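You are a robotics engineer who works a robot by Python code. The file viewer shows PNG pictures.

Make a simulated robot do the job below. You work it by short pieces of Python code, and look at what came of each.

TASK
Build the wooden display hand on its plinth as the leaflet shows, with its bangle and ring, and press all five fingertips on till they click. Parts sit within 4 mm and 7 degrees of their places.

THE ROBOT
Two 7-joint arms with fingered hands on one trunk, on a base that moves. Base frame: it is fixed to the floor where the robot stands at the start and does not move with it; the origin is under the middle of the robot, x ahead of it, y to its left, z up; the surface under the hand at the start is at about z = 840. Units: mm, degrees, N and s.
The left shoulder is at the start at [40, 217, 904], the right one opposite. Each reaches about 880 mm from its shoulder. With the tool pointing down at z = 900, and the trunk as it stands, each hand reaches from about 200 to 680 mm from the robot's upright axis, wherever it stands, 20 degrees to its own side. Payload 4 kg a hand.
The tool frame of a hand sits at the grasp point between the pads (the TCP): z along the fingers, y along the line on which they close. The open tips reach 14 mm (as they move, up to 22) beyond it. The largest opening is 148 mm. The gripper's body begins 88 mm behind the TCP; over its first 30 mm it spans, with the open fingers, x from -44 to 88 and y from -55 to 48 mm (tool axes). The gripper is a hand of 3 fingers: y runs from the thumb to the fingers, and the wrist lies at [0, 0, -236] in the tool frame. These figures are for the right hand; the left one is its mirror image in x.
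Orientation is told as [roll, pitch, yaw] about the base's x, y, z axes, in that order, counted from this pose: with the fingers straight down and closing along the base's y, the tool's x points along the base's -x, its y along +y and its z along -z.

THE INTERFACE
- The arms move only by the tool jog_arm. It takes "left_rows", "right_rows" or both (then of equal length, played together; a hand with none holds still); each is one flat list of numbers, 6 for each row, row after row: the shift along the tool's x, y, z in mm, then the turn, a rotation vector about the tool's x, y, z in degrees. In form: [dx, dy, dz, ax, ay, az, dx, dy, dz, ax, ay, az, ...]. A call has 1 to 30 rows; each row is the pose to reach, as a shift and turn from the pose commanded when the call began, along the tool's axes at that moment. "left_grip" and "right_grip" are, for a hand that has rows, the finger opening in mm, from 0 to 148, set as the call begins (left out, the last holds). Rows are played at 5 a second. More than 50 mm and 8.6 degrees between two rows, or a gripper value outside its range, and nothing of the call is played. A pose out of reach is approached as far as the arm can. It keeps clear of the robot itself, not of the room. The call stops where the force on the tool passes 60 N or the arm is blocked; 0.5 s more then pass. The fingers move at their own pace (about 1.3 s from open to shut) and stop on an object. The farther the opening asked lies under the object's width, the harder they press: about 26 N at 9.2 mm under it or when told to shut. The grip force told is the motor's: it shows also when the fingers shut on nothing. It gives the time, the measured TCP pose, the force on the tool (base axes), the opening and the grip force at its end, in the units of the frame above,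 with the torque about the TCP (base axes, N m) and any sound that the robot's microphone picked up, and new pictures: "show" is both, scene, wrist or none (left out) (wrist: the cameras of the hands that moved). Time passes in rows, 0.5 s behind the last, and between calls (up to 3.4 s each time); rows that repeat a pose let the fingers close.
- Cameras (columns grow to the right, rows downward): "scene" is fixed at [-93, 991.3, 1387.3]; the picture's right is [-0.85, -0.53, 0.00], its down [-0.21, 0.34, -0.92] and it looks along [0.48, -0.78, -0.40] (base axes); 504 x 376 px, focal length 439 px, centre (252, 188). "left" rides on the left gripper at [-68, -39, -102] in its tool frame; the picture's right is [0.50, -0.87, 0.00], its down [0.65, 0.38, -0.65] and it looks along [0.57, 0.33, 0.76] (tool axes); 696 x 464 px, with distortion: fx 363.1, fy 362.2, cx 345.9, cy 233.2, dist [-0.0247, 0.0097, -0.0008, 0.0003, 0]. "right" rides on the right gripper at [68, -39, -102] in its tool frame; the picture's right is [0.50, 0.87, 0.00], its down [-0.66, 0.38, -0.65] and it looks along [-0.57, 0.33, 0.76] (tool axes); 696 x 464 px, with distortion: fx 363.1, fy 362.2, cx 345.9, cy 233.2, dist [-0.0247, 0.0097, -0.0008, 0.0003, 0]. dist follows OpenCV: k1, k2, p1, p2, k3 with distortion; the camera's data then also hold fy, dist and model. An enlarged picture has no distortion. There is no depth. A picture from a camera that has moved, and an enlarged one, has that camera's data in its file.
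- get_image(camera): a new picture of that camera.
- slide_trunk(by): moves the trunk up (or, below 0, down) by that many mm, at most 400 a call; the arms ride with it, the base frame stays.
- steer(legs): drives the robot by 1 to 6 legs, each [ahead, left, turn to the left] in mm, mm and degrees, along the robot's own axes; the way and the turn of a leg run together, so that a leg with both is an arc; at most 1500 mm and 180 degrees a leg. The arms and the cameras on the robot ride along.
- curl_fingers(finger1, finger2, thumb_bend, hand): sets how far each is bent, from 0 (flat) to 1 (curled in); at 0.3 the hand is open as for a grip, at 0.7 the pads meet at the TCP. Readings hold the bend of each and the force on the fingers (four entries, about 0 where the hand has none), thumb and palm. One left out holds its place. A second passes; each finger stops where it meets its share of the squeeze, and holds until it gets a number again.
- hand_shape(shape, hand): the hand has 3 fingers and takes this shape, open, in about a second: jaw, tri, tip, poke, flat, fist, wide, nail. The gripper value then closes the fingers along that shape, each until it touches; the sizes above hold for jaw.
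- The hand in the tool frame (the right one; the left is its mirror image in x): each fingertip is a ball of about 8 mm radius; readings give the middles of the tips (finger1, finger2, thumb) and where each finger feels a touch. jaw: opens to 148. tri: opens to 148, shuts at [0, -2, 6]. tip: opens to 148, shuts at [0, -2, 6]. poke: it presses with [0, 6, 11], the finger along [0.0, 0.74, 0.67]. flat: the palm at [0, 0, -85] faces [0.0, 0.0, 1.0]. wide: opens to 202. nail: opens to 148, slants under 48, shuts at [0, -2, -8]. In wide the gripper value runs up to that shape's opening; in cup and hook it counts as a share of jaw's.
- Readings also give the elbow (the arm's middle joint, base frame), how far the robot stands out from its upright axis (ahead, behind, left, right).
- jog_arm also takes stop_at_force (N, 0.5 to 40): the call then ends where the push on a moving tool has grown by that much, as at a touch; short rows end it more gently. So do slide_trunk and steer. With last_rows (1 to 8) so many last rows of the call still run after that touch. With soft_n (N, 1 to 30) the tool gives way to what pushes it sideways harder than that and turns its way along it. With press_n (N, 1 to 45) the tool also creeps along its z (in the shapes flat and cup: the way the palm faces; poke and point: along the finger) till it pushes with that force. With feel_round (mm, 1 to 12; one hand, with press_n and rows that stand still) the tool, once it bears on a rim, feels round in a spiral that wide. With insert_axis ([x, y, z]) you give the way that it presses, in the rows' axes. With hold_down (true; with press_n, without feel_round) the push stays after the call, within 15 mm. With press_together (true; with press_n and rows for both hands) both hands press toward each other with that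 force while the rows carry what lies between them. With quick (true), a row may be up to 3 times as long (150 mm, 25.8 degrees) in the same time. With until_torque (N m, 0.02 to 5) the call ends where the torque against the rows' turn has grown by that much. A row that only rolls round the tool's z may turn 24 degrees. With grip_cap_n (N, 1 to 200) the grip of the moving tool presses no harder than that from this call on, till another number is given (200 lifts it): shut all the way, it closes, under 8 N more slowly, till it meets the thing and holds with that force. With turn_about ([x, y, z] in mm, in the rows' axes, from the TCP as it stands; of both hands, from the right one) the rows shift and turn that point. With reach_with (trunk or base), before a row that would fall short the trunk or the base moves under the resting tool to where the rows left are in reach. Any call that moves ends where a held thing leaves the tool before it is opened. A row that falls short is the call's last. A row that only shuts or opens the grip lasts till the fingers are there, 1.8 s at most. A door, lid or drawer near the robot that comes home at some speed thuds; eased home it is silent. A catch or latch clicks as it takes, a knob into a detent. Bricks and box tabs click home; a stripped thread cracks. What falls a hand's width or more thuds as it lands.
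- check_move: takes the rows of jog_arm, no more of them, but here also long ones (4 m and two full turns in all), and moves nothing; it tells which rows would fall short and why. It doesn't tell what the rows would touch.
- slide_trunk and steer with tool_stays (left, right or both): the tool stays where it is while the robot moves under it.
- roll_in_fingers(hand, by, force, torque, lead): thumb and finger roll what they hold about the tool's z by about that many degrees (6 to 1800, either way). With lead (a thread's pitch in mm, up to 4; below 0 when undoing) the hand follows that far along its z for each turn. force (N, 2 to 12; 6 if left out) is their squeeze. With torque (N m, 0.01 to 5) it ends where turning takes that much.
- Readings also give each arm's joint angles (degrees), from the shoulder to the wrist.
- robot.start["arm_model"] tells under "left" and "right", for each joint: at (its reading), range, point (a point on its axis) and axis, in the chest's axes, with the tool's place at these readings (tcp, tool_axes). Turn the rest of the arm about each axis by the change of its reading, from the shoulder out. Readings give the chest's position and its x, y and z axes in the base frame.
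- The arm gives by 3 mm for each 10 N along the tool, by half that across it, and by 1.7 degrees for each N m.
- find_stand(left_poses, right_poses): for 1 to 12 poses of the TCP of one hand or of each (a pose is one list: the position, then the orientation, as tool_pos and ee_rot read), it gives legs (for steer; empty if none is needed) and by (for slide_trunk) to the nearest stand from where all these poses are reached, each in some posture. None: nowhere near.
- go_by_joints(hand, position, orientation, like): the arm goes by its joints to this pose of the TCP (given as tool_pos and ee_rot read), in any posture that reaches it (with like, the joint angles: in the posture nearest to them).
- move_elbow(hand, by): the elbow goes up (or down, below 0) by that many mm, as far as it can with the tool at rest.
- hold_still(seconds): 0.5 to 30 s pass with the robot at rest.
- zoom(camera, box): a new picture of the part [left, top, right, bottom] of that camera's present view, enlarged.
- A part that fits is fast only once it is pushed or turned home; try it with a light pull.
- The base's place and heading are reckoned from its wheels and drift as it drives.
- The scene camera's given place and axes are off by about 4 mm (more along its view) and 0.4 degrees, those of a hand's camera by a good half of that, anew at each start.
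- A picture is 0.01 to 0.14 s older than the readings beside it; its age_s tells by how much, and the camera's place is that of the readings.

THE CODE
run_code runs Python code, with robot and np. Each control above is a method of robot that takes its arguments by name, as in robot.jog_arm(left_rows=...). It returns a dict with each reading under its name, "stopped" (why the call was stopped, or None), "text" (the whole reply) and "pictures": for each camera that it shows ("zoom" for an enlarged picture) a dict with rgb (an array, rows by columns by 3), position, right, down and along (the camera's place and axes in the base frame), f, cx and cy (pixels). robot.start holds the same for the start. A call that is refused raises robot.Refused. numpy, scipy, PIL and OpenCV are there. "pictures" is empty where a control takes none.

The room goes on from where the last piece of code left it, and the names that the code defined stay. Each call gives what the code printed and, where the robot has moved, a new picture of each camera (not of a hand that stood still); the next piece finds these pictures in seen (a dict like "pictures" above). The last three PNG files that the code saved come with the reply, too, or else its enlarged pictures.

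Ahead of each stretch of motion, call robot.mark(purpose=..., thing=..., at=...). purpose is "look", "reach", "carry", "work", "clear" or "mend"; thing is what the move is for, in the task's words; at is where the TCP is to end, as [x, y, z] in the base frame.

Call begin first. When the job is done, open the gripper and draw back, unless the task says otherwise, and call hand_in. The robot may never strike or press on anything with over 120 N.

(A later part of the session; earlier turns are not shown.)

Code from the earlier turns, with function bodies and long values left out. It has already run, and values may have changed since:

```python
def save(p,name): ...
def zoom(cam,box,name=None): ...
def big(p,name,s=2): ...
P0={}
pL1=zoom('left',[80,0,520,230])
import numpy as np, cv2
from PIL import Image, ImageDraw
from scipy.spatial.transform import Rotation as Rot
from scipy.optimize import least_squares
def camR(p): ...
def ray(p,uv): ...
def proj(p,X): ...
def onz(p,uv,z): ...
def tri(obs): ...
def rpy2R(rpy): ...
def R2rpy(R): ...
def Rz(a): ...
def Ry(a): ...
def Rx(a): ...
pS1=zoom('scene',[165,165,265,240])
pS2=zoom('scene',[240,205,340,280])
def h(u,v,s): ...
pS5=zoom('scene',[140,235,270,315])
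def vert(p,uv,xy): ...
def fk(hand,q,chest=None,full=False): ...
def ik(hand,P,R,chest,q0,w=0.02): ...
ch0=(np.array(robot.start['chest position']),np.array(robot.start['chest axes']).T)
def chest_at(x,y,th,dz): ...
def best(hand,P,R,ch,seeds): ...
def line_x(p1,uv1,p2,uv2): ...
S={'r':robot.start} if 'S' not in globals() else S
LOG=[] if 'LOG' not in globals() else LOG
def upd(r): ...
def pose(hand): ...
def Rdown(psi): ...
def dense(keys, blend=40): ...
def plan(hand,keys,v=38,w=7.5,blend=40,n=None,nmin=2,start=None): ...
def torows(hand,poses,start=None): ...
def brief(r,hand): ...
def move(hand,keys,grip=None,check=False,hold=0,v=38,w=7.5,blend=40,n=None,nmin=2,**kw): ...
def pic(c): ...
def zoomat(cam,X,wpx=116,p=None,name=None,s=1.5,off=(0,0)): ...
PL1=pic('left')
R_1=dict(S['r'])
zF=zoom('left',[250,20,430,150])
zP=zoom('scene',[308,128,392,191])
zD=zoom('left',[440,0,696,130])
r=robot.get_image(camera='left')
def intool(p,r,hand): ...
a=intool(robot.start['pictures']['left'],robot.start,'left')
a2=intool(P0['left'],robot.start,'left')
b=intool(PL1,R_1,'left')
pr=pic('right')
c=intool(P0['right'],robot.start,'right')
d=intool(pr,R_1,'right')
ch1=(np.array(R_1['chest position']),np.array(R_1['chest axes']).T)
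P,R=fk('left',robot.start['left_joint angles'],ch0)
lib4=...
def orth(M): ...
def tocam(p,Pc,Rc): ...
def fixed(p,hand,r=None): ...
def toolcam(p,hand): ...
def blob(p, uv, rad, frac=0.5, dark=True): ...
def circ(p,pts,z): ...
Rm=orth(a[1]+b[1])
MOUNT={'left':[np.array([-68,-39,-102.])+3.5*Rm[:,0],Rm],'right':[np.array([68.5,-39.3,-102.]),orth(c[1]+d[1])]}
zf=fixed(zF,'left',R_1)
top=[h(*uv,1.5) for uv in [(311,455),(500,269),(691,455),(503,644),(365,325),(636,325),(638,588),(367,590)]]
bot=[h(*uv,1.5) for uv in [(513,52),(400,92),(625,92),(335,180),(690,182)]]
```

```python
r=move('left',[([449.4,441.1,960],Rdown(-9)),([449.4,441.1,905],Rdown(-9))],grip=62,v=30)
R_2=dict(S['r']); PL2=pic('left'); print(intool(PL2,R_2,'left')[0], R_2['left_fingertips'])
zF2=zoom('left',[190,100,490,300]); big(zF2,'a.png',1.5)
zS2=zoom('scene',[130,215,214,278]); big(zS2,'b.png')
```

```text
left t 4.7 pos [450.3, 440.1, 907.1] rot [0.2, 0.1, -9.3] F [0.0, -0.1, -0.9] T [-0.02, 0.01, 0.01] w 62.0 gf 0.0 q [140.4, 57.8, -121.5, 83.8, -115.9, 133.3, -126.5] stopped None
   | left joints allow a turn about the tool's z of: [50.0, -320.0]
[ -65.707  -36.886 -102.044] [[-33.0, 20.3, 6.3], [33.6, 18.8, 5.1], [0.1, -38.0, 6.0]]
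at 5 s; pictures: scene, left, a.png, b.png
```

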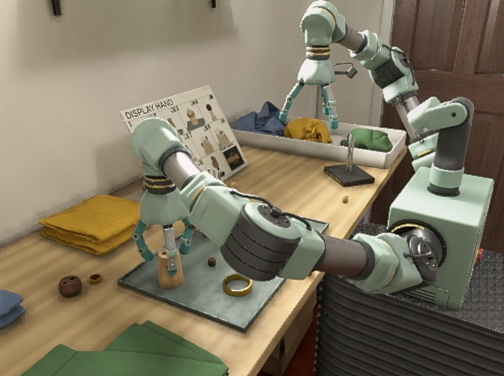

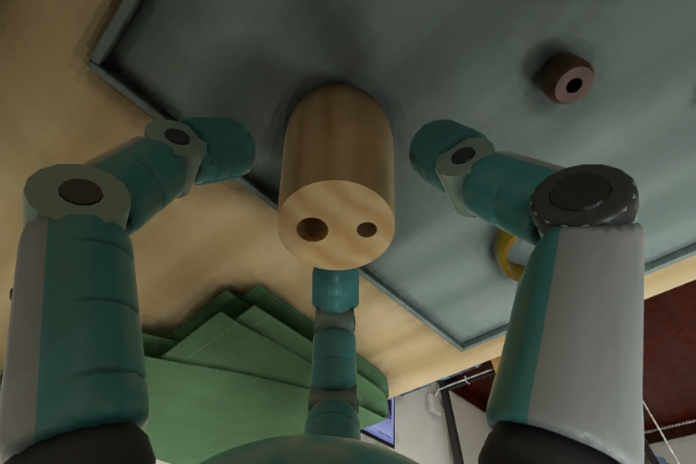

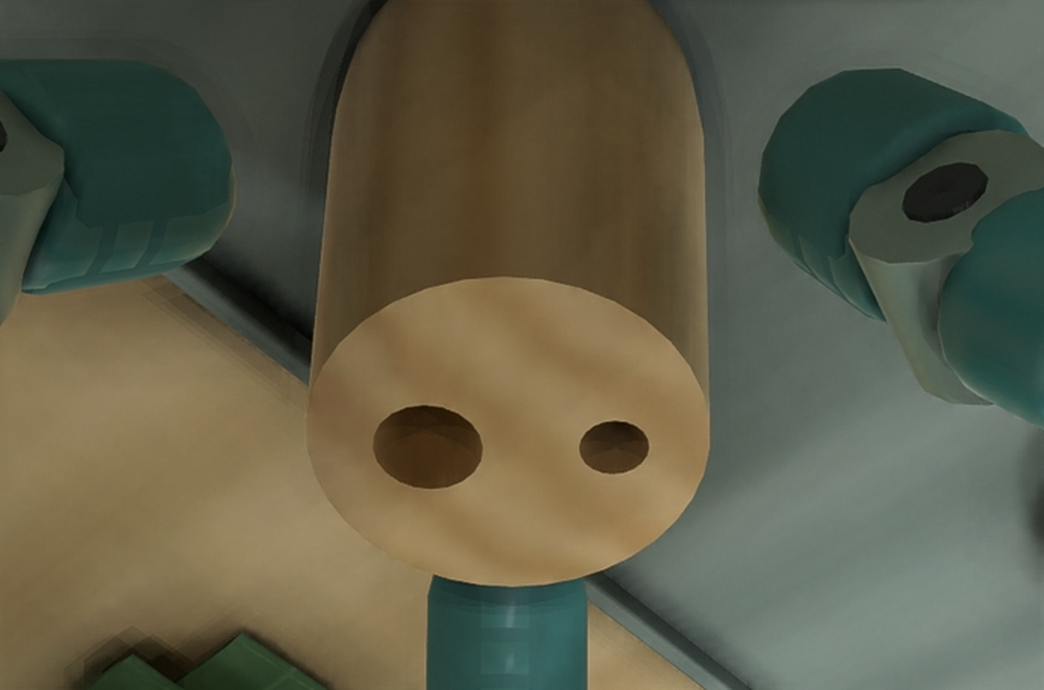

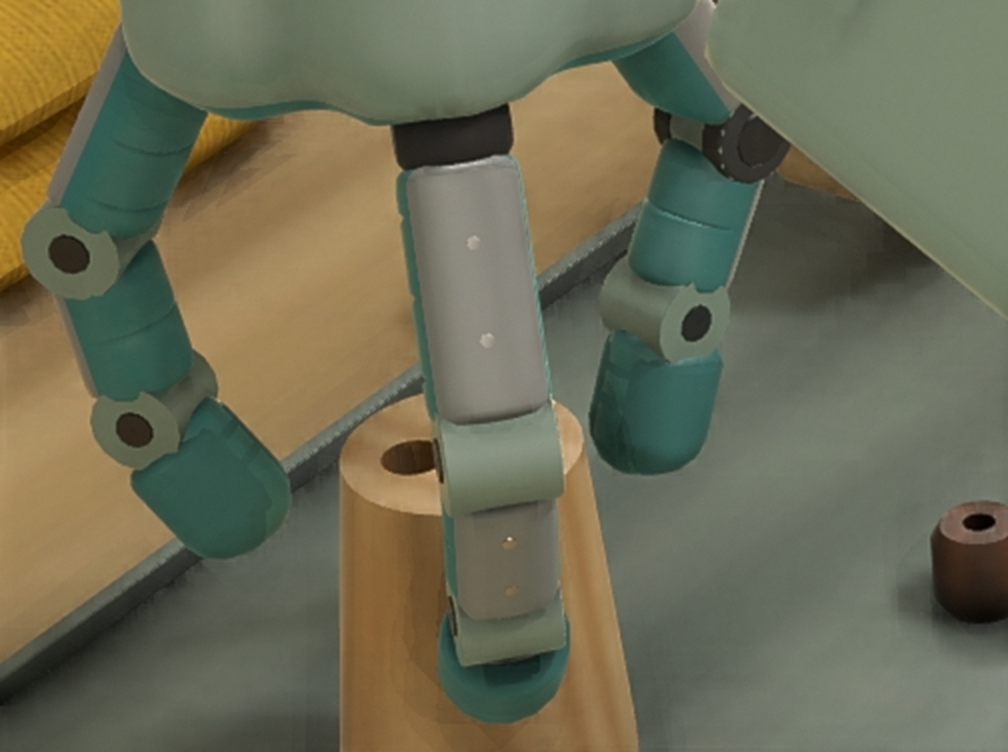

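```python
def tcp_from_cam(p,hand):
    Rm_=MOUNT[hand][1]; R=camR(p)@Rm_.T; t=np.array([-68,-39,-102.]) if hand=='left' else np.array([68,-39,-102.])
    return np.array(p['position'])-R@t,R
def chest(r): return (np.array(r['chest position']),orth(np.array(r['chest axes']).T))
for r_,p_ in [(robot.start,P0['left']),(R_1,PL1),(R_2,PL2)]:
    P,R=fk('left',r_['left_joint angles'],chest(r_)); Pc,Rc=tcp_from_cam(p_,'left')
    print(r_['left_tool_pos'],r_['left_ee_rot'],'| cam',Pc.round(1),R2rpy(Rc).round(2),'| fk',P.round(1),R2rpy(R).round(2), r_['chest position'])
# forearm top in the tool frame, from both views (scale from 18.3 mm hole spacing)
def pair(z,uv1,r1,uv2,r2,D,hand='left'):
    t=toolcam(z,hand); c1=blob(z,uv1,r1)[0]; c2=blob(z,uv2,r2)[0]
    f=lambda zz:(circ(t,c1,zz)[0],circ(t,c2,zz)[0])
    a1,a2=f(0.); d0=np.linalg.norm(a1[:2]-a2[:2]); H=-t['position'][2]; zz=H*D/d0-H
    a1,a2=f(zz); return zz,a1,a2
print(pair(zF,h(424,467,1.5),34,h(600,468,1.5),22,18.3))
print(pair(zF2,h(428,447,1.5),32,h(614,447,1.5),21,18.3))
zDB2=zoom('left',[510,40,626,117]); big(zDB2,'a.png',1.5)
```

```text
[305.0, 230.5, 1054.1] [0.0, 0.2, 0.1] | cam [ 305.9  230.7 1053.8] [-0.05  0.19  0.04] | fk [ 302.5  229.4 1056.3] [ 0.01 -0.1   0.04] [3.0, 0.6, 904.1]
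[447.3, 439.4, 1008.9] [0.0, -0.2, -8.8] | cam [ 445.   439.2 1011. ] [ 0.05 -0.19 -8.74] | fk [ 443.9  438.6 1013.4] [ 0.12 -0.48 -8.76] [3.3, 1.1, 904.1]
[450.3, 440.1, 907.1] [0.2, 0.1, -9.3] | cam [448.4 441.9 906.8] [-0.12 -0.03 -9.22] | fk [446.8 439.6 909.6] [ 0.1  -0.13 -9.2 ] [3.5, 1.1, 902.9]
(np.float64(92.93736180062629), array([-5.885,  8.77 ,  5.376]), array([ 3.334, -7.037,  3.411]))
(np.float64(-8.990891857199102), array([-3.641,  7.366,  5.361]), array([ 5.447, -8.518,  3.4  ]))
at 5 s; pictures: a.png
```

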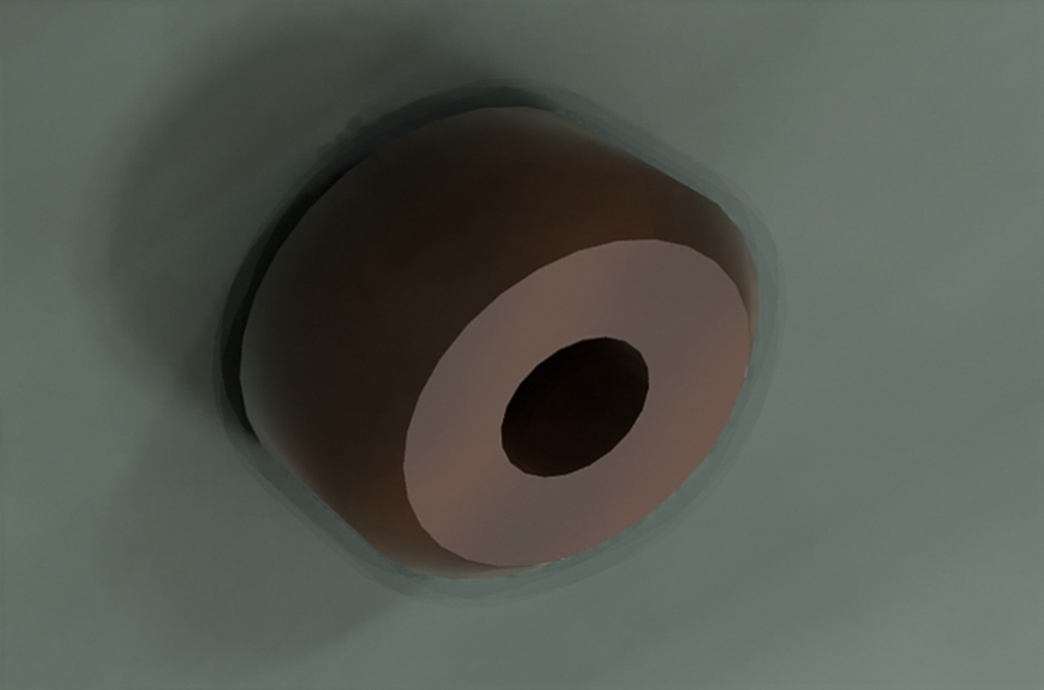

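```python
lib5=r'''
SAMP={'left':[],'right':[]} if 'SAMP' not in globals() else SAMP
EST={} if 'EST' not in globals() else EST
def chest2(r):
    x,y,th=r['robot x, y, heading']; c=np.array(r['chest position'],float)
    return (c,orth(np.array(r['chest axes']).T))
def addsample(hand,r,p):
    ch=chest2(r); P,R=fk(hand,r[hand+'_joint angles'],ch)
    Pt=np.array(r[hand+'_tool_pos'],float); Rt=rpy2R(r[hand+'_ee_rot']); Pc,Rc=tcp_from_cam(p,hand)
    Rm_=orth(Rt+Rc); dp=ch[1].T@((Pt+Pc)/2-P); dr=ch[1].T@Rot.from_matrix(Rm_@R.T).as_rotvec()
    q=np.array(r[hand+'_joint angles'],float)
    s=SAMP[hand]
    if not (s and np.abs(s[-1]['raw']-np.r_[Pt,Pc]).max()<0.25): s.append(dict(q=q,y=np.r_[dp,np.degrees(dr)],raw=np.r_[Pt,Pc]))
    Q=np.array([a['q'] for a in s]); Y=np.array([a['y'] for a in s]); ls=np.array([45,45,60,45,70,70,120.])
    D=(((Q[:,None]-Q[None])/ls)**2).sum(2); K=9+3*np.exp(-D/2)+0.2*np.eye(len(s))
    b=K[-1]@np.linalg.solve(K+0.36*np.eye(len(s)),Y)
    Pe=P+ch[1]@b[:3]; Re=Rot.from_rotvec(ch[1]@np.radians(b[3:])).as_matrix()@R
    EST[hand]=(Pe,Re); return Pe,Re
def est(hand):
    p=pic(hand); addsample(hand,S['r'],p); return p
def pose(hand): return EST[hand]
def fixed(p,hand,ps=None):
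    P,R=EST[hand] if ps is None else ps; m=MOUNT[hand]
    return tocam(p,P+R@m[0],R@m[1])
def brief(r,hand):
    est(hand); P,R=EST[hand]
    print(hand,'t',r.get('t'),'est',P.round(1),R2rpy(R).round(1),'read',r[hand+'_tool_pos'],'F',r[hand+'_force'],'T',r[hand+'_torque'],'w',r[hand+'_gripper_width'],'gf',r[hand+'_grip_force'],'q',r[hand+'_joint angles'],'stopped',r['stopped'])
    ex=[l for l in r['text'].split('\n') if not l.startswith(('left_','right_','t:','trunk travel','robot x','stands out','chest ','left joints allow','right joints allow'))]
    if ex: print('   |',' | '.join(ex))
def grip(hand,w,cap=None,n=1,**kw):
    a={hand+'_rows':[0.]*6*n,hand+'_grip':w}
    if cap: a['grip_cap_n']=cap
    r=upd(robot.jog_arm(**a,**kw)); brief(r,hand); print('   tips',r[hand+'_fingertips'],r[hand+'_finger forces'],r[hand+'_bend']); return r
'''
open('lib5.py','w').write(lib5); exec(lib5)
E0=addsample('left',robot.start,P0['left']); E1=addsample('left',R_1,PL1); E2=addsample('left',R_2,PL2); addsample('right',robot.start,P0['right'])
print(E0[0],E1[0],E2[0])
r=grip('left',25,cap=15)
zF3=zoom('left',[190,100,490,300]); big(zF3,'a.png',1.5)
```

```text
[ 305.383  230.546 1054.013] [ 446.164  439.337 1010.104] [449.351 440.856 906.867]
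left t 5.9 est [449.5 441.1 906.4] [ 0.   0.1 -9.3] read [450.3, 440.4, 906.8] F [0.9, -0.5, -0.1] T [-0.01, 0.0, 0.0] w 40.6 gf 14.6 q [140.3, 57.8, -121.5, 83.8, -115.9, 133.2, -126.5] stopped None
   tips [[-22.0, 12.7, 5.0], [21.9, 12.9, 5.2], [-0.3, -26.5, 5.1]] [11.0, 11.5, 0.0, 0.0, 11.1, 0.1] [0.6, 0.61, 0.59]
at 6 s; pictures: scene, left, a.png
```

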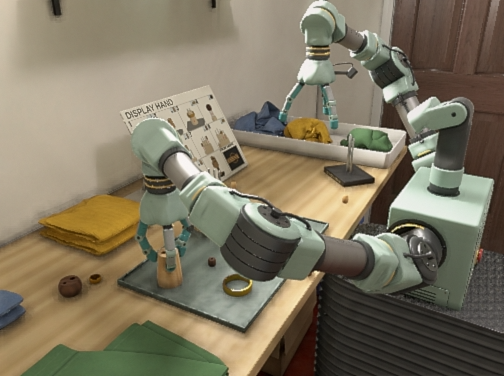

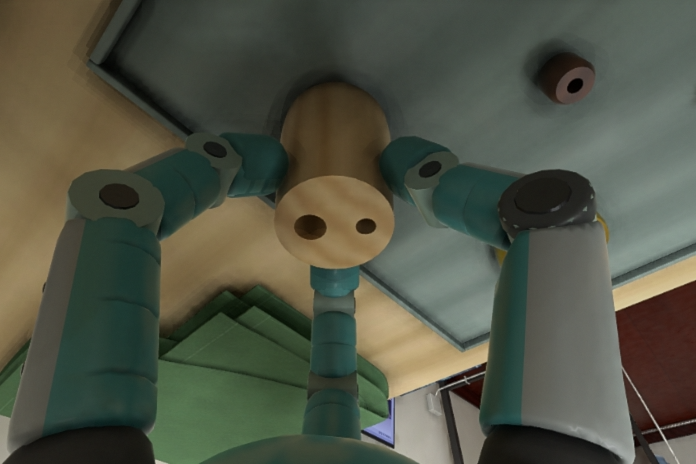

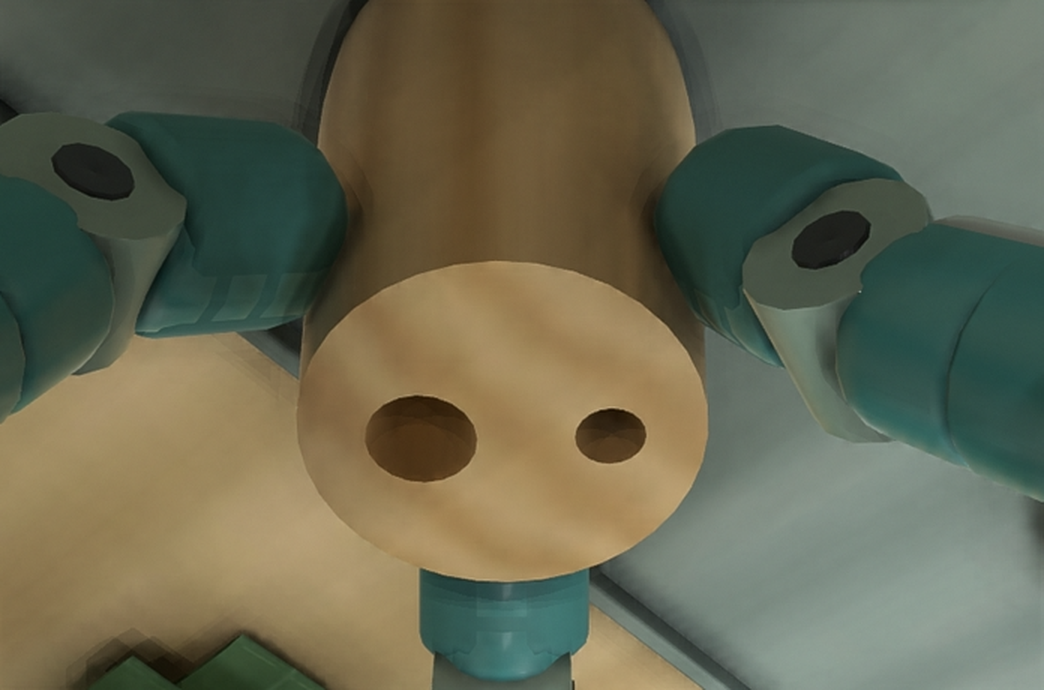

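```python
robot.mark(purpose='carry',thing='forearm',at=[343,-305,921])
move('left',[([449.4,441,960],Rdown(-9)),([385,400,1040],Rdown(-9))],check=True)
r=move('left',[([449.4,441,960],Rdown(-9)),([385,400,1040],Rdown(-9))],blend=30)
PL4=pic('left'); E4=EST['left']
zF4=zoom('left',[190,100,490,300]); big(zF4,'a.png',1.5)
```

```text
7 rows: every row is in reach
left fingertips at the last pose, as now bent (base frame): [[410.0, 409.0, 1036.0], [365.0, 416.0, 1036.0], [381.0, 373.0, 1036.0]]
left t 7.8 est [ 383.5  400.  1039.3] [ 0.   0.1 -9.2] read [383.5, 399.7, 1039.4] F [0.1, 0.1, 0.0] T [0.0, -0.02, -0.03] w 40.8 gf 14.1 q [161.0, 47.5, -132.3, 79.0, -114.7, 151.8, -139.9] stopped None
at 8 s; pictures: scene, left, a.png
```

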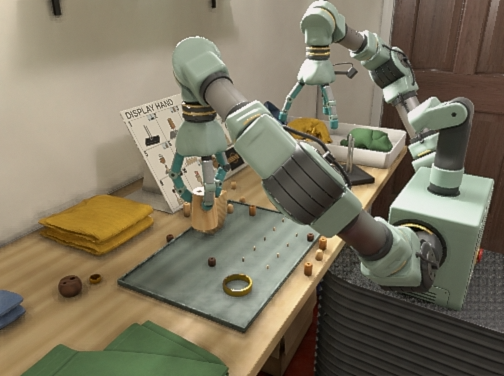

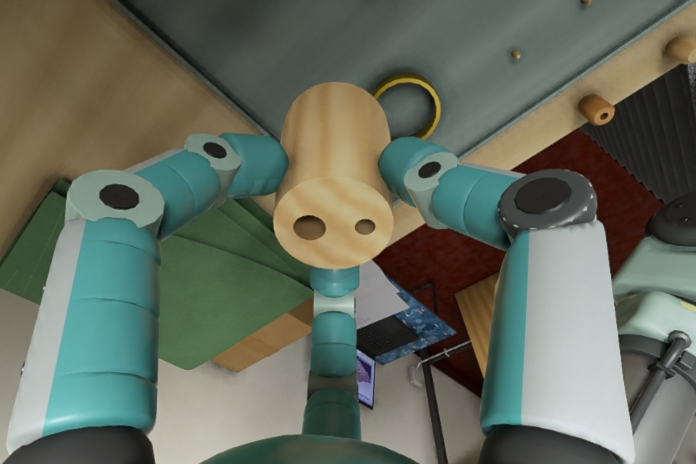

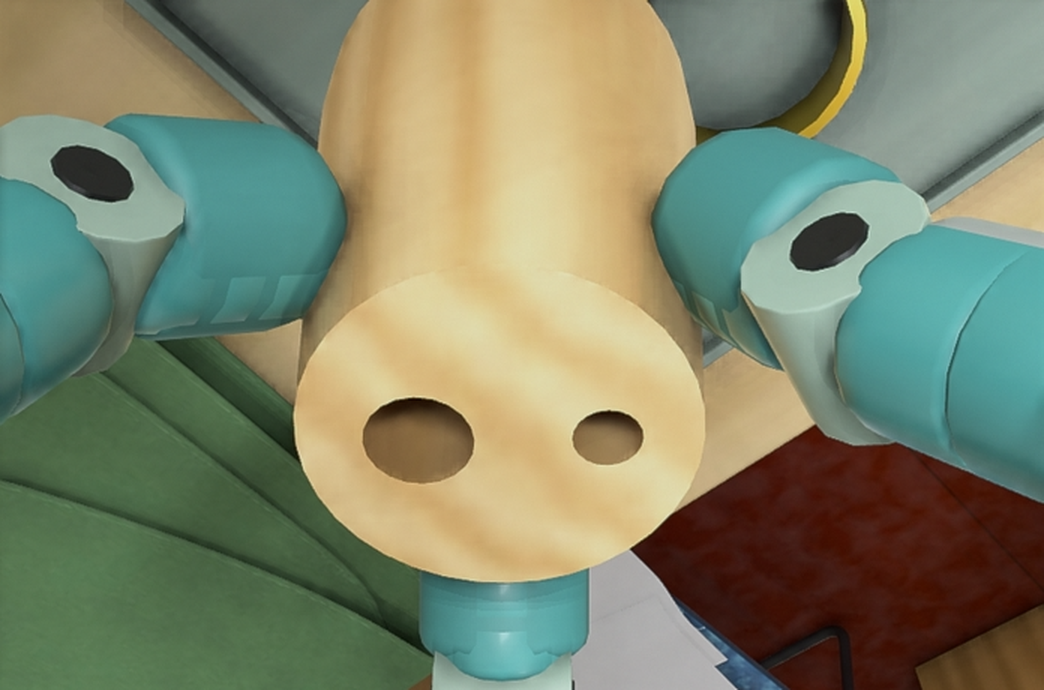

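```python
LM=dict(M1=[462.6,98.6,874],L1=[614.8,185.9,878],L2=[624.9,108.5,878],L3=[546,154,883],T1=[608,-29,865],T2=[527,48,864.5],T3=[521,117,869.7],
        M2=[239,153,867],M3=[224,264,867],DC=[275,143,863],T4=[228,199,864],DB=[411,347,863],DA=[555,320,858],T5=[281,-120,864],
        little=[505,181.7,992],ringp=[504,203,1003],bangle=[319,385,857])
PS=pic('scene'); PR=pic('right'); ER0=EST['right']
ZS={}; ZR={}; ZL4={}
for n,X in LM.items():
    ZS[n]=zoomat('scene',X,84,PS)
    u,v=proj(PR,X)[0]
    if 10<u<690 and 10<v<454: ZR[n]=zoomat('right',X,116,PR)
    u,v=proj(PL4,X)[0]
    if 10<u<690 and 10<v<454: ZL4[n]=zoomat('left',X,116,PL4)
def sheet(Z,name,pts,rad=60,s=2,cols=6,cams=None):
    ims=[]
    for n,z in Z.items():
        zz=z if cams is None else cams(z)
        u,v=proj(zz,pts[n])[0]; u=int(round(u)); v=int(round(v))
        im=Image.fromarray(np.asarray(z['rgb']).astype(np.uint8)).crop((u-rad,v-rad,u+rad,v+rad)).resize((int(2*rad*s),int(2*rad*s)),Image.LANCZOS)
        d=ImageDraw.Draw(im); d.text((3,3),f'{n} {u},{v}',fill=(255,255,0)); c=rad*s
        d.line([c-4,c,c+4,c],fill=(255,0,0)); d.line([c,c-4,c,c+4],fill=(255,0,0)); ims.append(im)
    w=ims[0].width; rows=(len(ims)+cols-1)//cols; sh=Image.new('RGB',(cols*w,rows*w))
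    for i,im in enumerate(ims): sh.paste(im,((i%cols)*w,(i//cols)*w))
    sh.save(name)
sheet(ZS,'a.png',LM,50,2); sheet(ZR,'b.png',LM,100,1,5); sheet(ZL4,'c.png',LM,100,1,4)
```

```text
at 8 s; pictures: a.png, b.png, c.png
```

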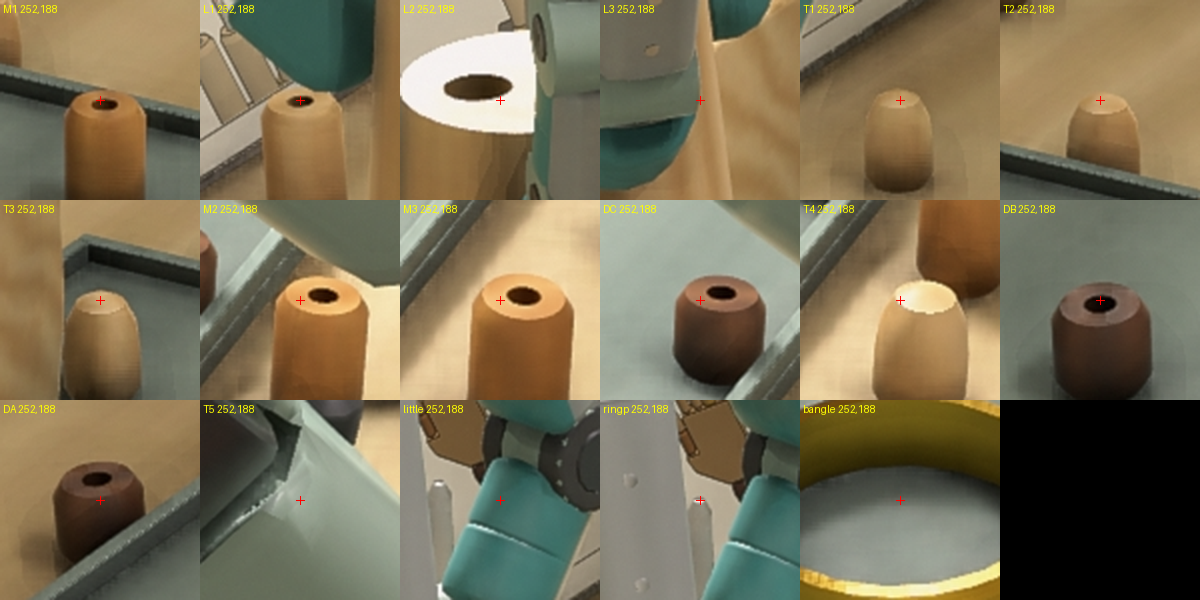

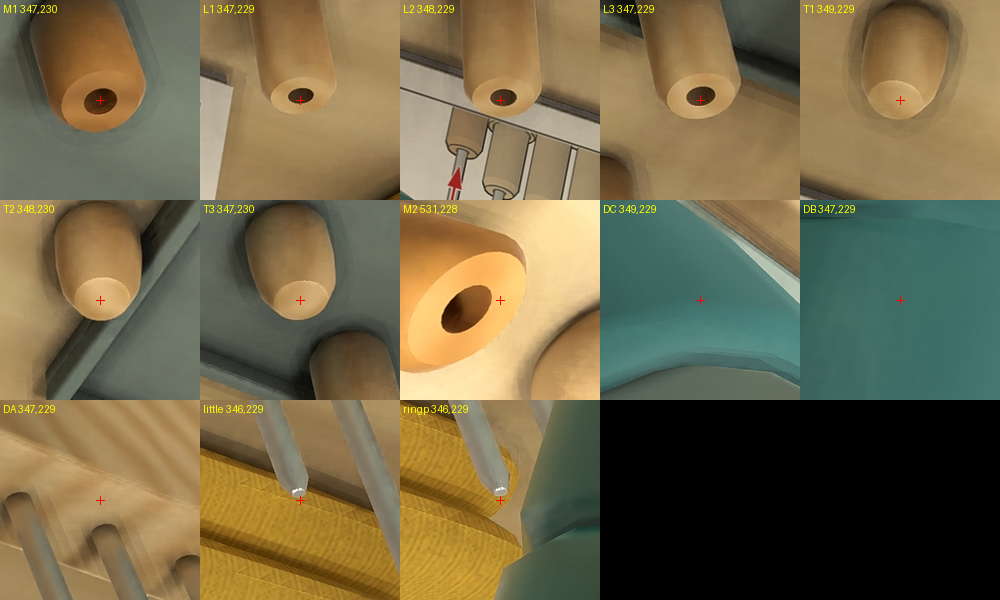

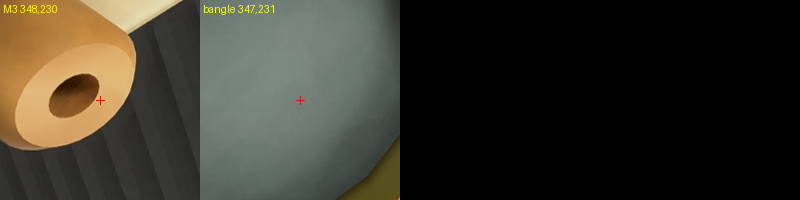

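```python
lib6=r'''
OBS=[] if 'OBS' not in globals() else OBS
VIEW={} if 'VIEW' not in globals() else VIEW   # id -> dict(hand,P,R,stand)
STAND=[0] if 'STAND' not in globals() else STAND
def newview(hand,ps=None,stand=None):
    P,R=EST[hand] if ps is None else ps; i=len(VIEW)
    VIEW[i]=dict(hand=hand,P=P.copy(),R=R.copy(),stand=STAND[0] if stand is None else stand); return i
def nrm(p,uv):
    o,d=ray(p,uv); x=camR(p).T@d; return x[:2]/x[2]
def addobs(n,view,p,uv,spx=0.7): OBS.append(dict(n=n,v=view,x=nrm(p,uv),s=max(spx/p['f'],0.0003)))
def hole(p,uv,rad): return blob(p,uv,rad)[1]
def rv(v): return Rot.from_rotvec(np.radians(v)).as_matrix()
def ba(verbose=True):
    names=sorted({o['n'] for o in OBS}); views=sorted({o['v'] for o in OBS if o['v']!='S'}); stands=sorted({VIEW[v]['stand'] for v in views}-{0})
    hk=list(HP); ix={}; k=18
    for n in names: ix['p',n]=k; k+=3
    for v in views: ix['v',v]=k; k+=6
    for s in stands: ix['s',s]=k; k+=3
    for q in hk: ix['h',q]=k; k+=1
    x0=np.zeros(k)
    for n in names: x0[ix['p',n]:ix['p',n]+3]=LM[n]
    for q in hk: x0[ix['h',q]]=HP[q][0]
    def mounts(x): return {hd:[MOUNT0[hd][0]+x[o:o+3],MOUNT0[hd][1]@rv(x[o+3:o+6])] for hd,o in (('left',6),('right',12))}
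    def stT(x,s):
        if s==0: return np.eye(3),np.zeros(3)
        a=x[ix['s',s]:ix['s',s]+3]; R=Rz(a[2]); c=np.array([343,-100,0.]); return R,c-R@c+np.r_[a[:2],0]
    def cams(x):
        m=mounts(x); C={'S':(SC0[0]+SC0[1]@x[0:3],SC0[1]@rv(x[3:6]))}
        for v in views:
            V=VIEW[v]; a=x[ix['v',v]:ix['v',v]+6]; R=rv(a[3:])@V['R']; P=V['P']+a[:3]; Rs,ts=stT(x,V['stand'])
            C[v]=(Rs@(P+R@m[V['hand']][0])+ts,Rs@R@m[V['hand']][1])
        return C
    def f(x):
        C=cams(x); out=[]
        for o in OBS:
            c=C[o['v']]; q=c[1].T@(x[ix['p',o['n']]:ix['p',o['n']]+3]-c[0]); out+=list((q[:2]/q[2]-o['x'])/o['s'])
        out+=list(x[0:3]/[4,4,7])+list(x[3:6]/0.4)
        for o in (6,12): out+=list(x[o:o+3]/2.3)+list(x[o+3:o+6]/0.25)
        m=mounts(x)
        for hd,Xt,xn,s in TOOLOBS:
            q=m[hd][1].T@(np.array(Xt)-m[hd][0]); e=(q[:2]/q[2]-xn)*q[2]/s; out+=list(e)
        for v in views: a=x[ix['v',v]:ix['v',v]+6]; out+=list(a[:3]/0.5)+list(a[3:]/0.1)
        for s in stands: out+=list(x[ix['s',s]:ix['s',s]+3]/[15,15,1.5])
        for q in hk: out.append((x[ix['h',q]]-HP[q][0])/HP[q][1])
        for n in names:
            X=x[ix['p',n]:ix['p',n]+3]; out+=list((X-LM[n])/60)
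            if n in ZK: out.append((X[2]-sum(x[ix['h',q]] for q in ZK[n]))/0.15)
        return np.array(out)
    s=least_squares(f,x0,loss='soft_l1',f_scale=2.0,x_scale='jac',max_nfev=40); x=s.x
    m=mounts(x); C=cams(x)
    for hd in m: MOUNT[hd]=m[hd]
    SC[:]=C['S']
    for n in names: LM[n]=x[ix['p',n]:ix['p',n]+3].copy()
    for st in stands: ST[st]=stT(x,st)
    for q in hk: HV[q]=round(float(x[ix['h',q]]),2)
    for v in views: VIEW[v]['fit']=x[ix['v',v]:ix['v',v]+6].copy()
    if verbose:
        print('scene',x[:6].round(2),'left',x[6:12].round(2),'right',x[12:18].round(2)); print(HV,{st:x[ix['s',st]:ix['s',st]+3].round(2) for st in stands})
        e=f(x)[:2*len(OBS)].reshape(-1,2); print('rms',np.sqrt((e**2).mean()).round(2),'bad',[(o['n'],o['v'],a.round(1)) for o,a in zip(OBS,e) if np.abs(a).max()>3])
    return x
def scam(p): return tocam(p,*SC)
'''
open('lib6.py','w').write(lib6); exec(lib6)
SC0=(np.array(PS['position']),camR(PS)); SC=list(SC0); ST={0:(np.eye(3),np.zeros(3))}; HV={}
MOUNT0={'left':[np.array([-68,-39,-102.]),Rm],'right':[np.array([68,-39,-102.]),MOUNT['right'][1]]}
HP=dict(table=(840,2),tray=(5,2),long=(38,5),med=(28,5),dark=(18,5),tip=(24,5),fore=(70,5),peg=(10,5))
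ZK=dict(M1=['table','tray','med'],M2=['table','med'],M3=['table','med'],L1=['table','long'],L2=['table','long'],L3=['table','tray','long'],T1=['table','tip'],T2=['table','tip'],T3=['table','tray','tip'],T4=['table','tip'],T5=['table','tip'],DA=['table','dark'],DB=['table','tray','dark'],DC=['table','tray','dark'],fb=['table','tray','fore'],fs=['table','tray','fore'])
LM.update(fb=[454,447,915],fs=[443,433,915],p25=[352,290,855],p14=[303,297,855]); ZK.update(p25=['table','tray','peg'],p14=['table','tray','peg'])
OBS.clear(); VIEW.clear()
vL0=newview('left',E0); vL1=newview('left',E1); vL2=newview('left',E2); vL4=newview('left',E4); vR0=newview('right',ER0)
def sp(x,y,u=252,v=188,rad=50,s=2): return (u-rad+(x%(2*rad*s)+.5)/s-.5, v-rad+(y%(2*rad*s)+.5)/s-.5)
for n,xy in dict(M1=(105,104),L1=(300,101),M2=(323,296),M3=(524,296),DC=(721,292),DB=(1100,304),DA=(97,479)).items():
    addobs(n,'S',ZS[n],sp(*xy))
for n,xy in dict(T1=(900,99),T2=(1103,103),T3=(101,302),T4=(924,297)).items(): addobs(n,'S',ZS[n],sp(*xy),1.2)
addobs('ringp','S',ZS['ringp'],sp(698,499),1); addobs('little','S',pS1,h(548,62,2),1); addobs('L2','S',pS1,h(367,274,2))
addobs('fb','S',pS5,h(189,208,2)); addobs('fs','S',pS5,h(261,195,2)); addobs('p25','S',pS2,h(37,530,2),1); addobs('p14','S',pS2,h(281,603,2),1)
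for n,(xy,uv) in dict(M1=((100,101),(347,230)),L1=((301,96),(347,229)),L2=((503,97),(348,229)),L3=((701,96),(347,229)),T1=((896,99),(349,229)),T2=((100,298),(348,230)),T3=((301,300),(347,230)),M2=((466,309),(531,228)),little=((299,493),(346,229)),ringp=((500,491),(346,229))).items():
    addobs(n,vR0,ZR[n],sp(*xy,*uv,100,1),1.2)
for n,uv in dict(DB=(90,15),p25=(344,78),p14=(465,237),DC=(920,75),M2=(925,204),M3=(654,384),T4=(808,290)).items(): addobs(n,vL0,pL1,h(*uv,1.5),0.8)
addobs('fb',vL1,zF,hole(zF,h(424,467,1.5),34)); addobs('fs',vL1,zF,hole(zF,h(600,468,1.5),22))
for n,uv in dict(DB=(207,117),p25=(614,163),p14=(727,439)).items(): addobs(n,vL1,zD,h(*uv,1.5),1)
addobs('fb',vL2,zF2,hole(zF2,h(428,447,1.5),32)); addobs('fs',vL2,zF2,hole(zF2,h(614,447,1.5),21)); addobs('DB',vL2,zDB2,h(575,406,1.5),1)
addobs('M3',vL4,ZL4['M3'],sp(74,96,348,230,100,1),1)
TOOLOBS=[('left',[0,0,-8.2],nrm(zF4,h(500,421,1.5)),np.array([0.5,1.0]))]
x=ba(); print({n:np.round(v,1).tolist() for n,v in LM.items()}); print({v:VIEW[v]['fit'].round(2) for v in VIEW})
```

```text
scene [-0.4   0.69  6.26 -0.06 -0.1   0.1 ] left [ 2.83 -3.14 -1.01 -0.    0.1  -0.2 ] right [ 1.96 -0.33 -1.31  0.08  0.16 -0.05]
{'table': 839.49, 'tray': 6.1, 'long': 38.31, 'med': 27.12, 'dark': 17.18, 'tip': 23.24, 'fore': 70.16, 'peg': 8.81} {}
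rms 0.32 bad []
{'M1': [462.3, 101.7, 872.7], 'L1': [614.3, 189.2, 877.8], 'L2': [624.7, 111.4, 877.8], 'L3': [544.1, 155.8, 883.9], 'T1': [610.7, -28.4, 862.7], 'T2': [527.4, 50.4, 862.7], 'T3': [521.1, 120.4, 868.8], 'M2': [238.1, 152.5, 866.6], 'M3': [223.4, 263.0, 866.6], 'DC': [274.8, 141.6, 862.8], 'T4': [227.5, 197.5, 862.7], 'DB': [411.7, 349.2, 862.8], 'DA': [562.8, 314.2, 856.7], 'T5': [281, -120, 864], 'little': [504.6, 185.7, 991.6], 'ringp': [503.3, 207.4, 1002.7], 'bangle': [319, 385, 857], 'fb': [452.1, 447.9, 915.7], 'fs': [440.5, 433.5, 915.8], 'p25': [362.1, 299.7, 854.4], 'p14': [302.4, 296.3, 854.4]}
{0: array([-0.06,  0.08,  0.01, -0.  ,  0.02, -0.01]), 1: array([ 0.26,  0.1 ,  0.04, -0.01, -0.01,  0.01]), 2: array([-0.18, -0.18, -0.01,  0.01, -0.01,  0.02]), 3: array([ 0.05,  0.02, -0.04,  0.01, -0.01,  0.  ]), 4: array([-0.09, -0.02,  0.06,  0.  ,  0.01,  0.02])}
at 8 s; pictures: none, as the robot has not moved
```

```python
def legto(x,y,th):
    x0,y0,t0=S['r']['robot x, y, heading']; dt=th-t0; a=np.radians(dt/2); k=np.sinc(a/np.pi)
    v=Rz(-(t0+dt/2))@np.array([x-x0,y-y0,0])/k; return [round(float(v[0]),1),round(float(v[1]),1),round(float(dt),2)]
leg=legto(-85,-175,-23); print(leg)
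r=upd(robot.steer(legs=[leg])); STAND[0]=1
brief(r,'left'); brief(r,'right'); print(r['robot x, y, heading'],r['stands out'],r['chest position'])
pa=zoom('scene',[280,130,504,376]); big(pa,'a.png')
```

```text
[-51.5, -191.0, -23.0]
left t 9.9 est [ 421.4   43.6 1039.8] [  0.1   0.1 -32.6] read [422.2, 42.6, 1040.2] F [-0.7, -0.7, -1.2] T [0.04, 0.01, 0.0] w 40.8 gf 15.3 q [161.0, 47.4, -132.3, 79.0, -114.7, 151.8, -140.1] stopped None
right t 9.9 est [ 228.4 -386.1 1087.1] [ -0.    0.1 -23.4] read [229.3, -386.2, 1087.3] F [0.6, -0.2, 0.0] T [0.04, -0.01, 0.0] w 147.5 gf 0.0 q [145.0, 16.0, -96.1, 72.8, -100.7, 148.4, 94.1] stopped None
[-87.0, -172.8, -23.3] [472.0, 276.0, 548.0, 359.0] [-85.6, -172.0, 902.1]
at 10 s; pictures: scene, right, left, a.png
```

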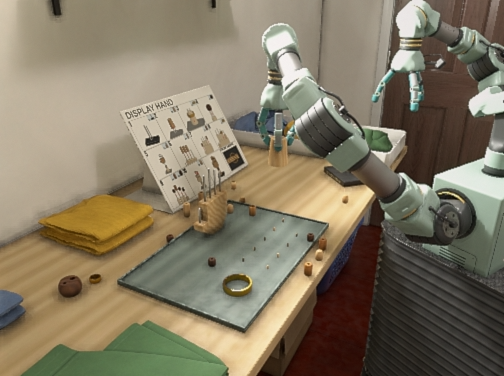

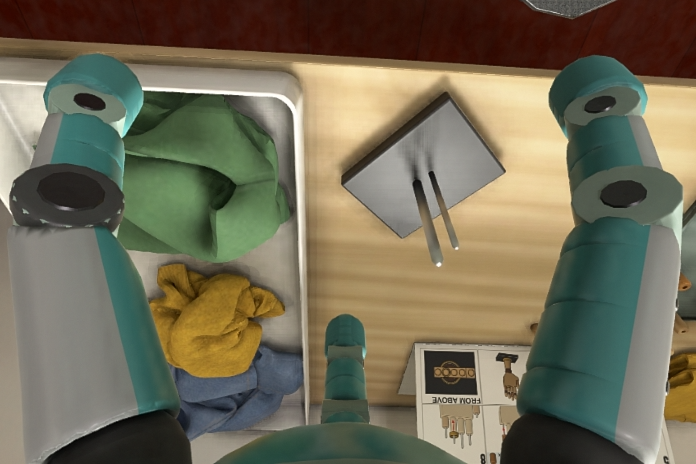

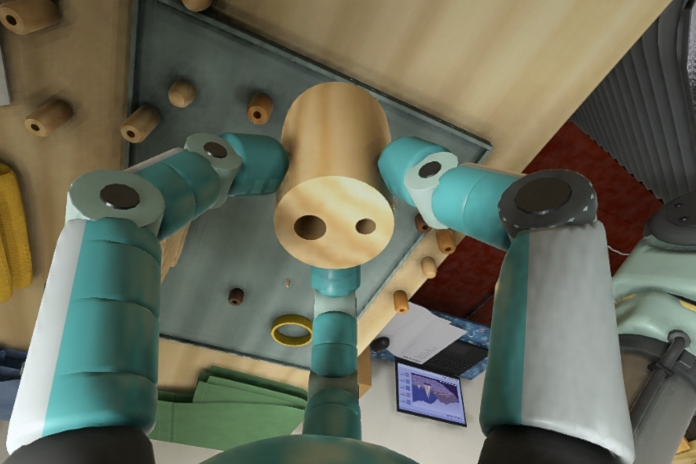

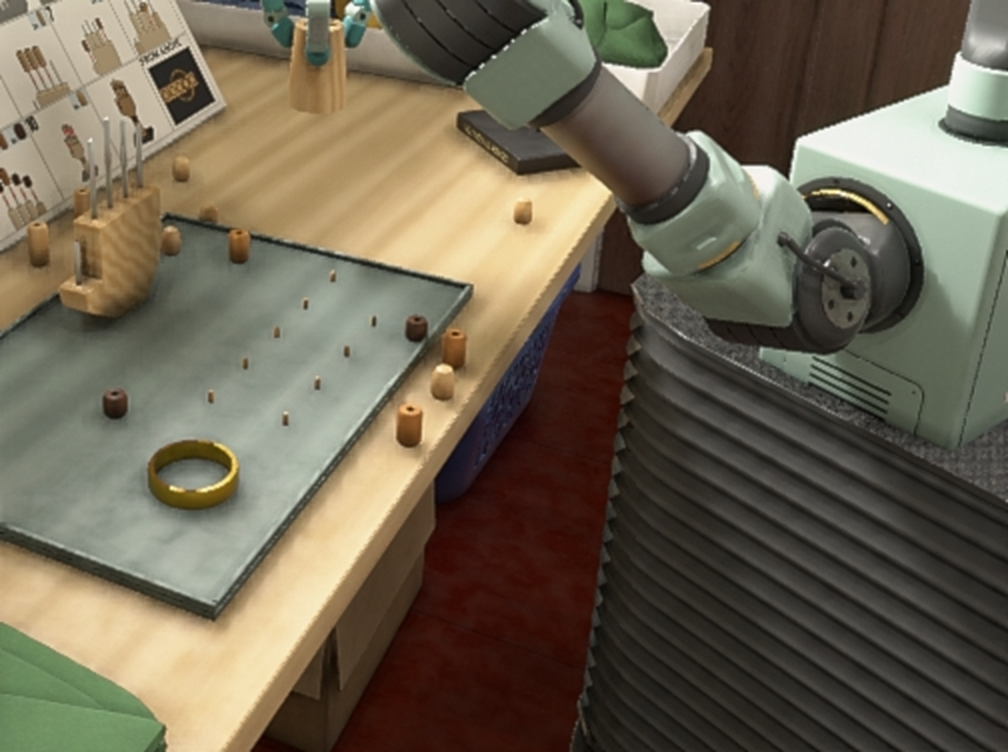

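```python
PL5=pic('left'); PR5=pic('right'); vL5=newview('left'); vR5=newview('right')
pr5=fixed(PR5,'right')
print('plate',[onz(pr5,uv,790).round(0) for uv in [(572,19),(525,4),(610,4)]],'edge',[onz(pr5,uv,840).round(0) for uv in [(450,67),(680,82),(200,50)]])
zRod=zoom('right',[335,85,525,275]); big(zRod,'a.png',1.5)
zRod2=zoom('right',[380,190,496,275]); big(zRod2,'b.png',1.5)
ZL5={}
for n in ['L1','L2','L3','M1','T3','DB','M3','T4','p25']:
    ZL5[n]=zoomat('left',LM[n],116,fixed(PL5,'left'))
sheet(ZL5,'c.png',LM,100,1,5,cams=lambda z:fixed(z,'left'))
zT5=zoomat('scene',LM['T5'],84,PS)
```

```text
plate [array([ 191., -167.,  790.]), array([ 185., -218.,  790.]), array([ 175., -138.,  790.])] edge [array([ 236., -287.,  840.]), array([223., -66., 840.]), array([ 248., -513.,  840.])]
at 10 s; pictures: a.png, b.png, c.png
```

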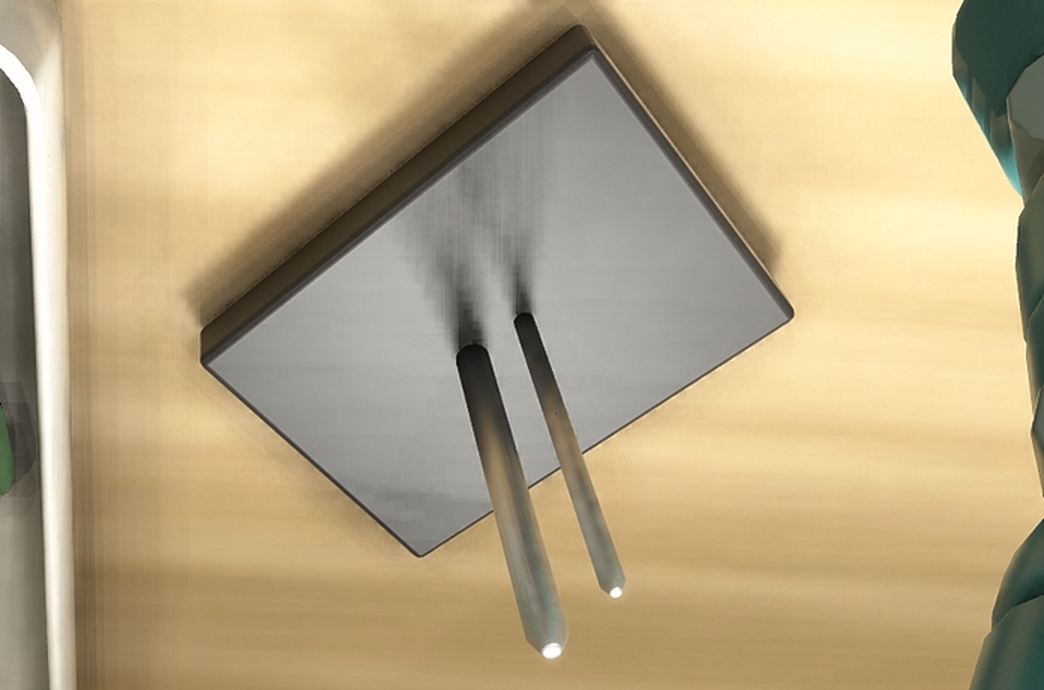

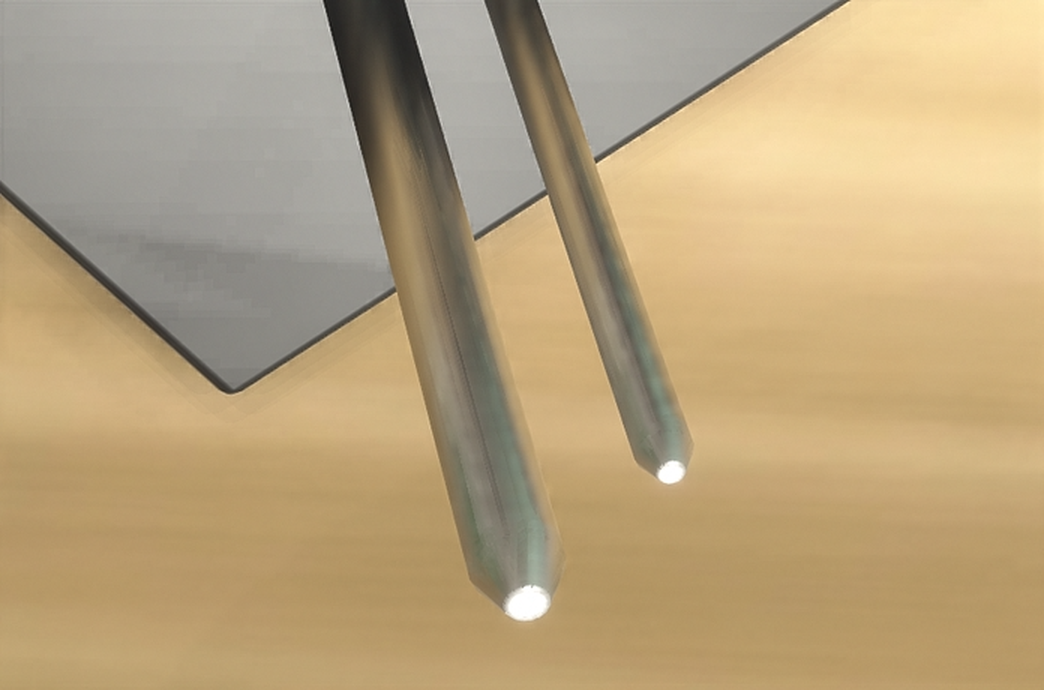

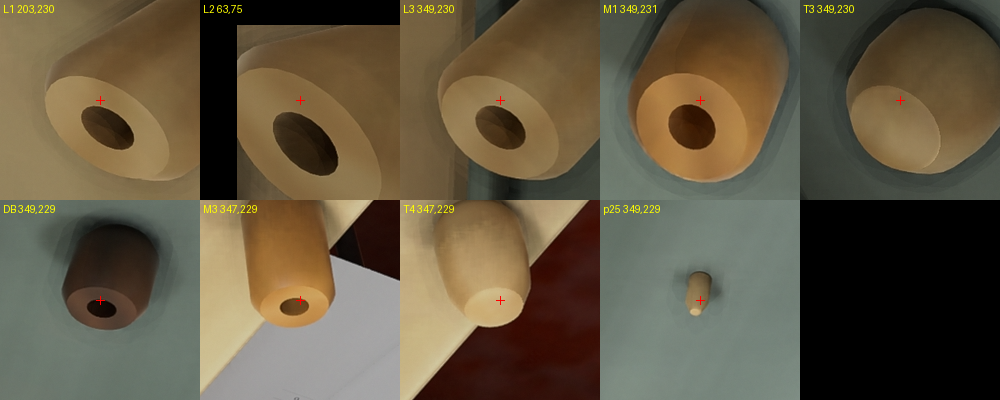

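```python
for n,(xy,uv) in dict(L1=((107,128),(203,230)),L2=((305,143),(63,75)),L3=((500,128),(349,230)),M1=((692,126),(349,231)),T3=((896,127),(349,230)),DB=((101,308),(349,229)),M3=((294,306),(347,229)),T4=((493,307),(347,229)),p25=((695,312),(349,229))).items():
    addobs(n,vL5,ZL5[n],sp(*xy,*uv,100,1),1.2)
LM.update(rodA=[350,-310,984],rodB=[336,-299,977])
addobs('rodA','S',zP,h(514,79,2),1); addobs('rodB','S',zP,h(547,122,2),1)
addobs('rodA',vR5,zRod2,h(527,603,1.5),1); addobs('rodB',vR5,zRod2,h(671,472,1.5),1)
x=ba(); print(LM['rodA'],LM['rodB'],np.linalg.norm((LM['rodA']-LM['rodB'])[:2]),np.degrees(np.arctan2(*(LM['rodA']-LM['rodB'])[[1,0]])))
def w2o(X,st=None):
    R,t=ST[STAND[0] if st is None else st]; return R.T@(np.array(X,float)-t)
def o2w(X,st=None):
    R,t=ST[STAND[0] if st is None else st]; return R@np.array(X,float)+t
print(w2o(LM['rodA']),w2o(LM['rodB']))
zr=fixed(zRod,'right')
for z in (857,859,861):
    C=np.array([onz(zr,h(*uv,1.5),z) for uv in [(595,50),(795,316),(419,558),(200,364)]])
    print(z,C[:,:2].round(1).tolist(),C.mean(0),[round(float(np.degrees(np.arctan2(*(C[j]-C[i])[[1,0]]))),2) for i,j in [(0,3),(1,2),(0,1),(3,2)]],np.linalg.norm(C[0]-C[3]),np.linalg.norm(C[0]-C[1]))
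    print('   bases',onz(zr,h(474,360,1.5),z),onz(zr,h(524,322,1.5),z))
big(zT5,'a.png',1)
```

```text
scene [-0.66  0.28  6.07 -0.09 -0.08  0.1 ] left [ 2.7  -3.25 -0.93 -0.08  0.09 -0.2 ] right [ 2.15 -0.18 -1.33  0.09  0.15 -0.04]
{'table': 839.47, 'tray': 6.07, 'long': 38.15, 'med': 27.08, 'dark': 17.09, 'tip': 23.07, 'fore': 70.19, 'peg': 9.1} {1: array([-0.68, -3.66, -0.2 ])}
rms 0.37 bad []
[ 348.526 -297.656  983.139] [ 334.708 -285.646  977.022] 18.30760979931337 -40.99677333406503
[ 349.874 -293.97   983.139] [ 336.015 -282.007  977.022]
857 [[258.6, -283.8], [327.5, -201.6], [433.6, -290.8], [364.5, -373.5]] [ 346.042 -287.438  857.   ] [-40.29, -40.06, 50.04, 50.14] 138.7572205856935 107.22328983639439
   bases [ 353.432 -291.648  857.   ] [ 338.784 -280.234  857.   ]
859 [[258.0, -284.5], [326.4, -202.8], [431.8, -291.4], [363.2, -373.7]] [ 344.859 -288.079  859.   ] [-40.29, -40.06, 50.04, 50.14] 137.92527469276737 106.58041175604018
   bases [ 352.204 -292.264  859.   ] [ 337.644 -280.918  859.   ]
861 [[257.3, -285.1], [325.4, -203.9], [430.1, -292.0], [361.9, -373.8]] [ 343.675 -288.72   861.   ] [-40.29, -40.06, 50.04, 50.14] 137.09332879984117 105.937533675686
   bases [ 350.976 -292.88   861.   ] [ 336.504 -281.602  861.   ]
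at 10 s; pictures: a.png
```

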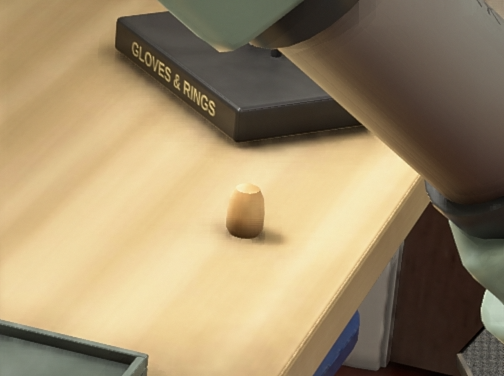

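```python
LM['T5']=onz(scam(zT5),(248,188),862.6); print(LM['T5'])
zF5=zoom('left',[190,100,490,300])
print(pair(zF5,h(418,440,1.5),32,h(608,438,1.5),21,18.5))
r=upd(robot.slide_trunk(by=250,tool_stays='left'))
brief(r,'left'); brief(r,'right'); print(r['robot x, y, heading'],r['chest position'],r['trunk travel left (down, up)'])
```

```text
[ 284.495 -113.99   862.6  ]
(np.float64(-10.137362888118503), array([-3.626,  7.166,  5.452]), array([ 5.062, -9.167,  3.441]))
left t 14.1 est [ 422.7   43.9 1039.5] [ -0.1   0.1 -32.6] read [422.5, 43.8, 1038.8] F [0.3, -0.7, -1.8] T [-0.01, 0.01, 0.02] w 40.8 gf 15.4 q [131.6, 71.7, -116.6, 114.6, -114.2, 119.6, -99.1] stopped None
right t 14.1 est [ 230.  -385.2 1336.9] [ -0.1   0.1 -23.2] read [230.8, -386.2, 1336.8] F [-0.3, -0.8, -0.1] T [0.04, 0.02, 0.0] w 147.5 gf 0.1 q [145.1, 16.0, -96.0, 72.9, -100.7, 148.6, 94.0] stopped None
[-87.0, -172.7, -23.3] [-82.0, -171.4, 1151.7] [-324.0, 181.0]
at 14 s; pictures: scene, right, 115_zoom.png
```

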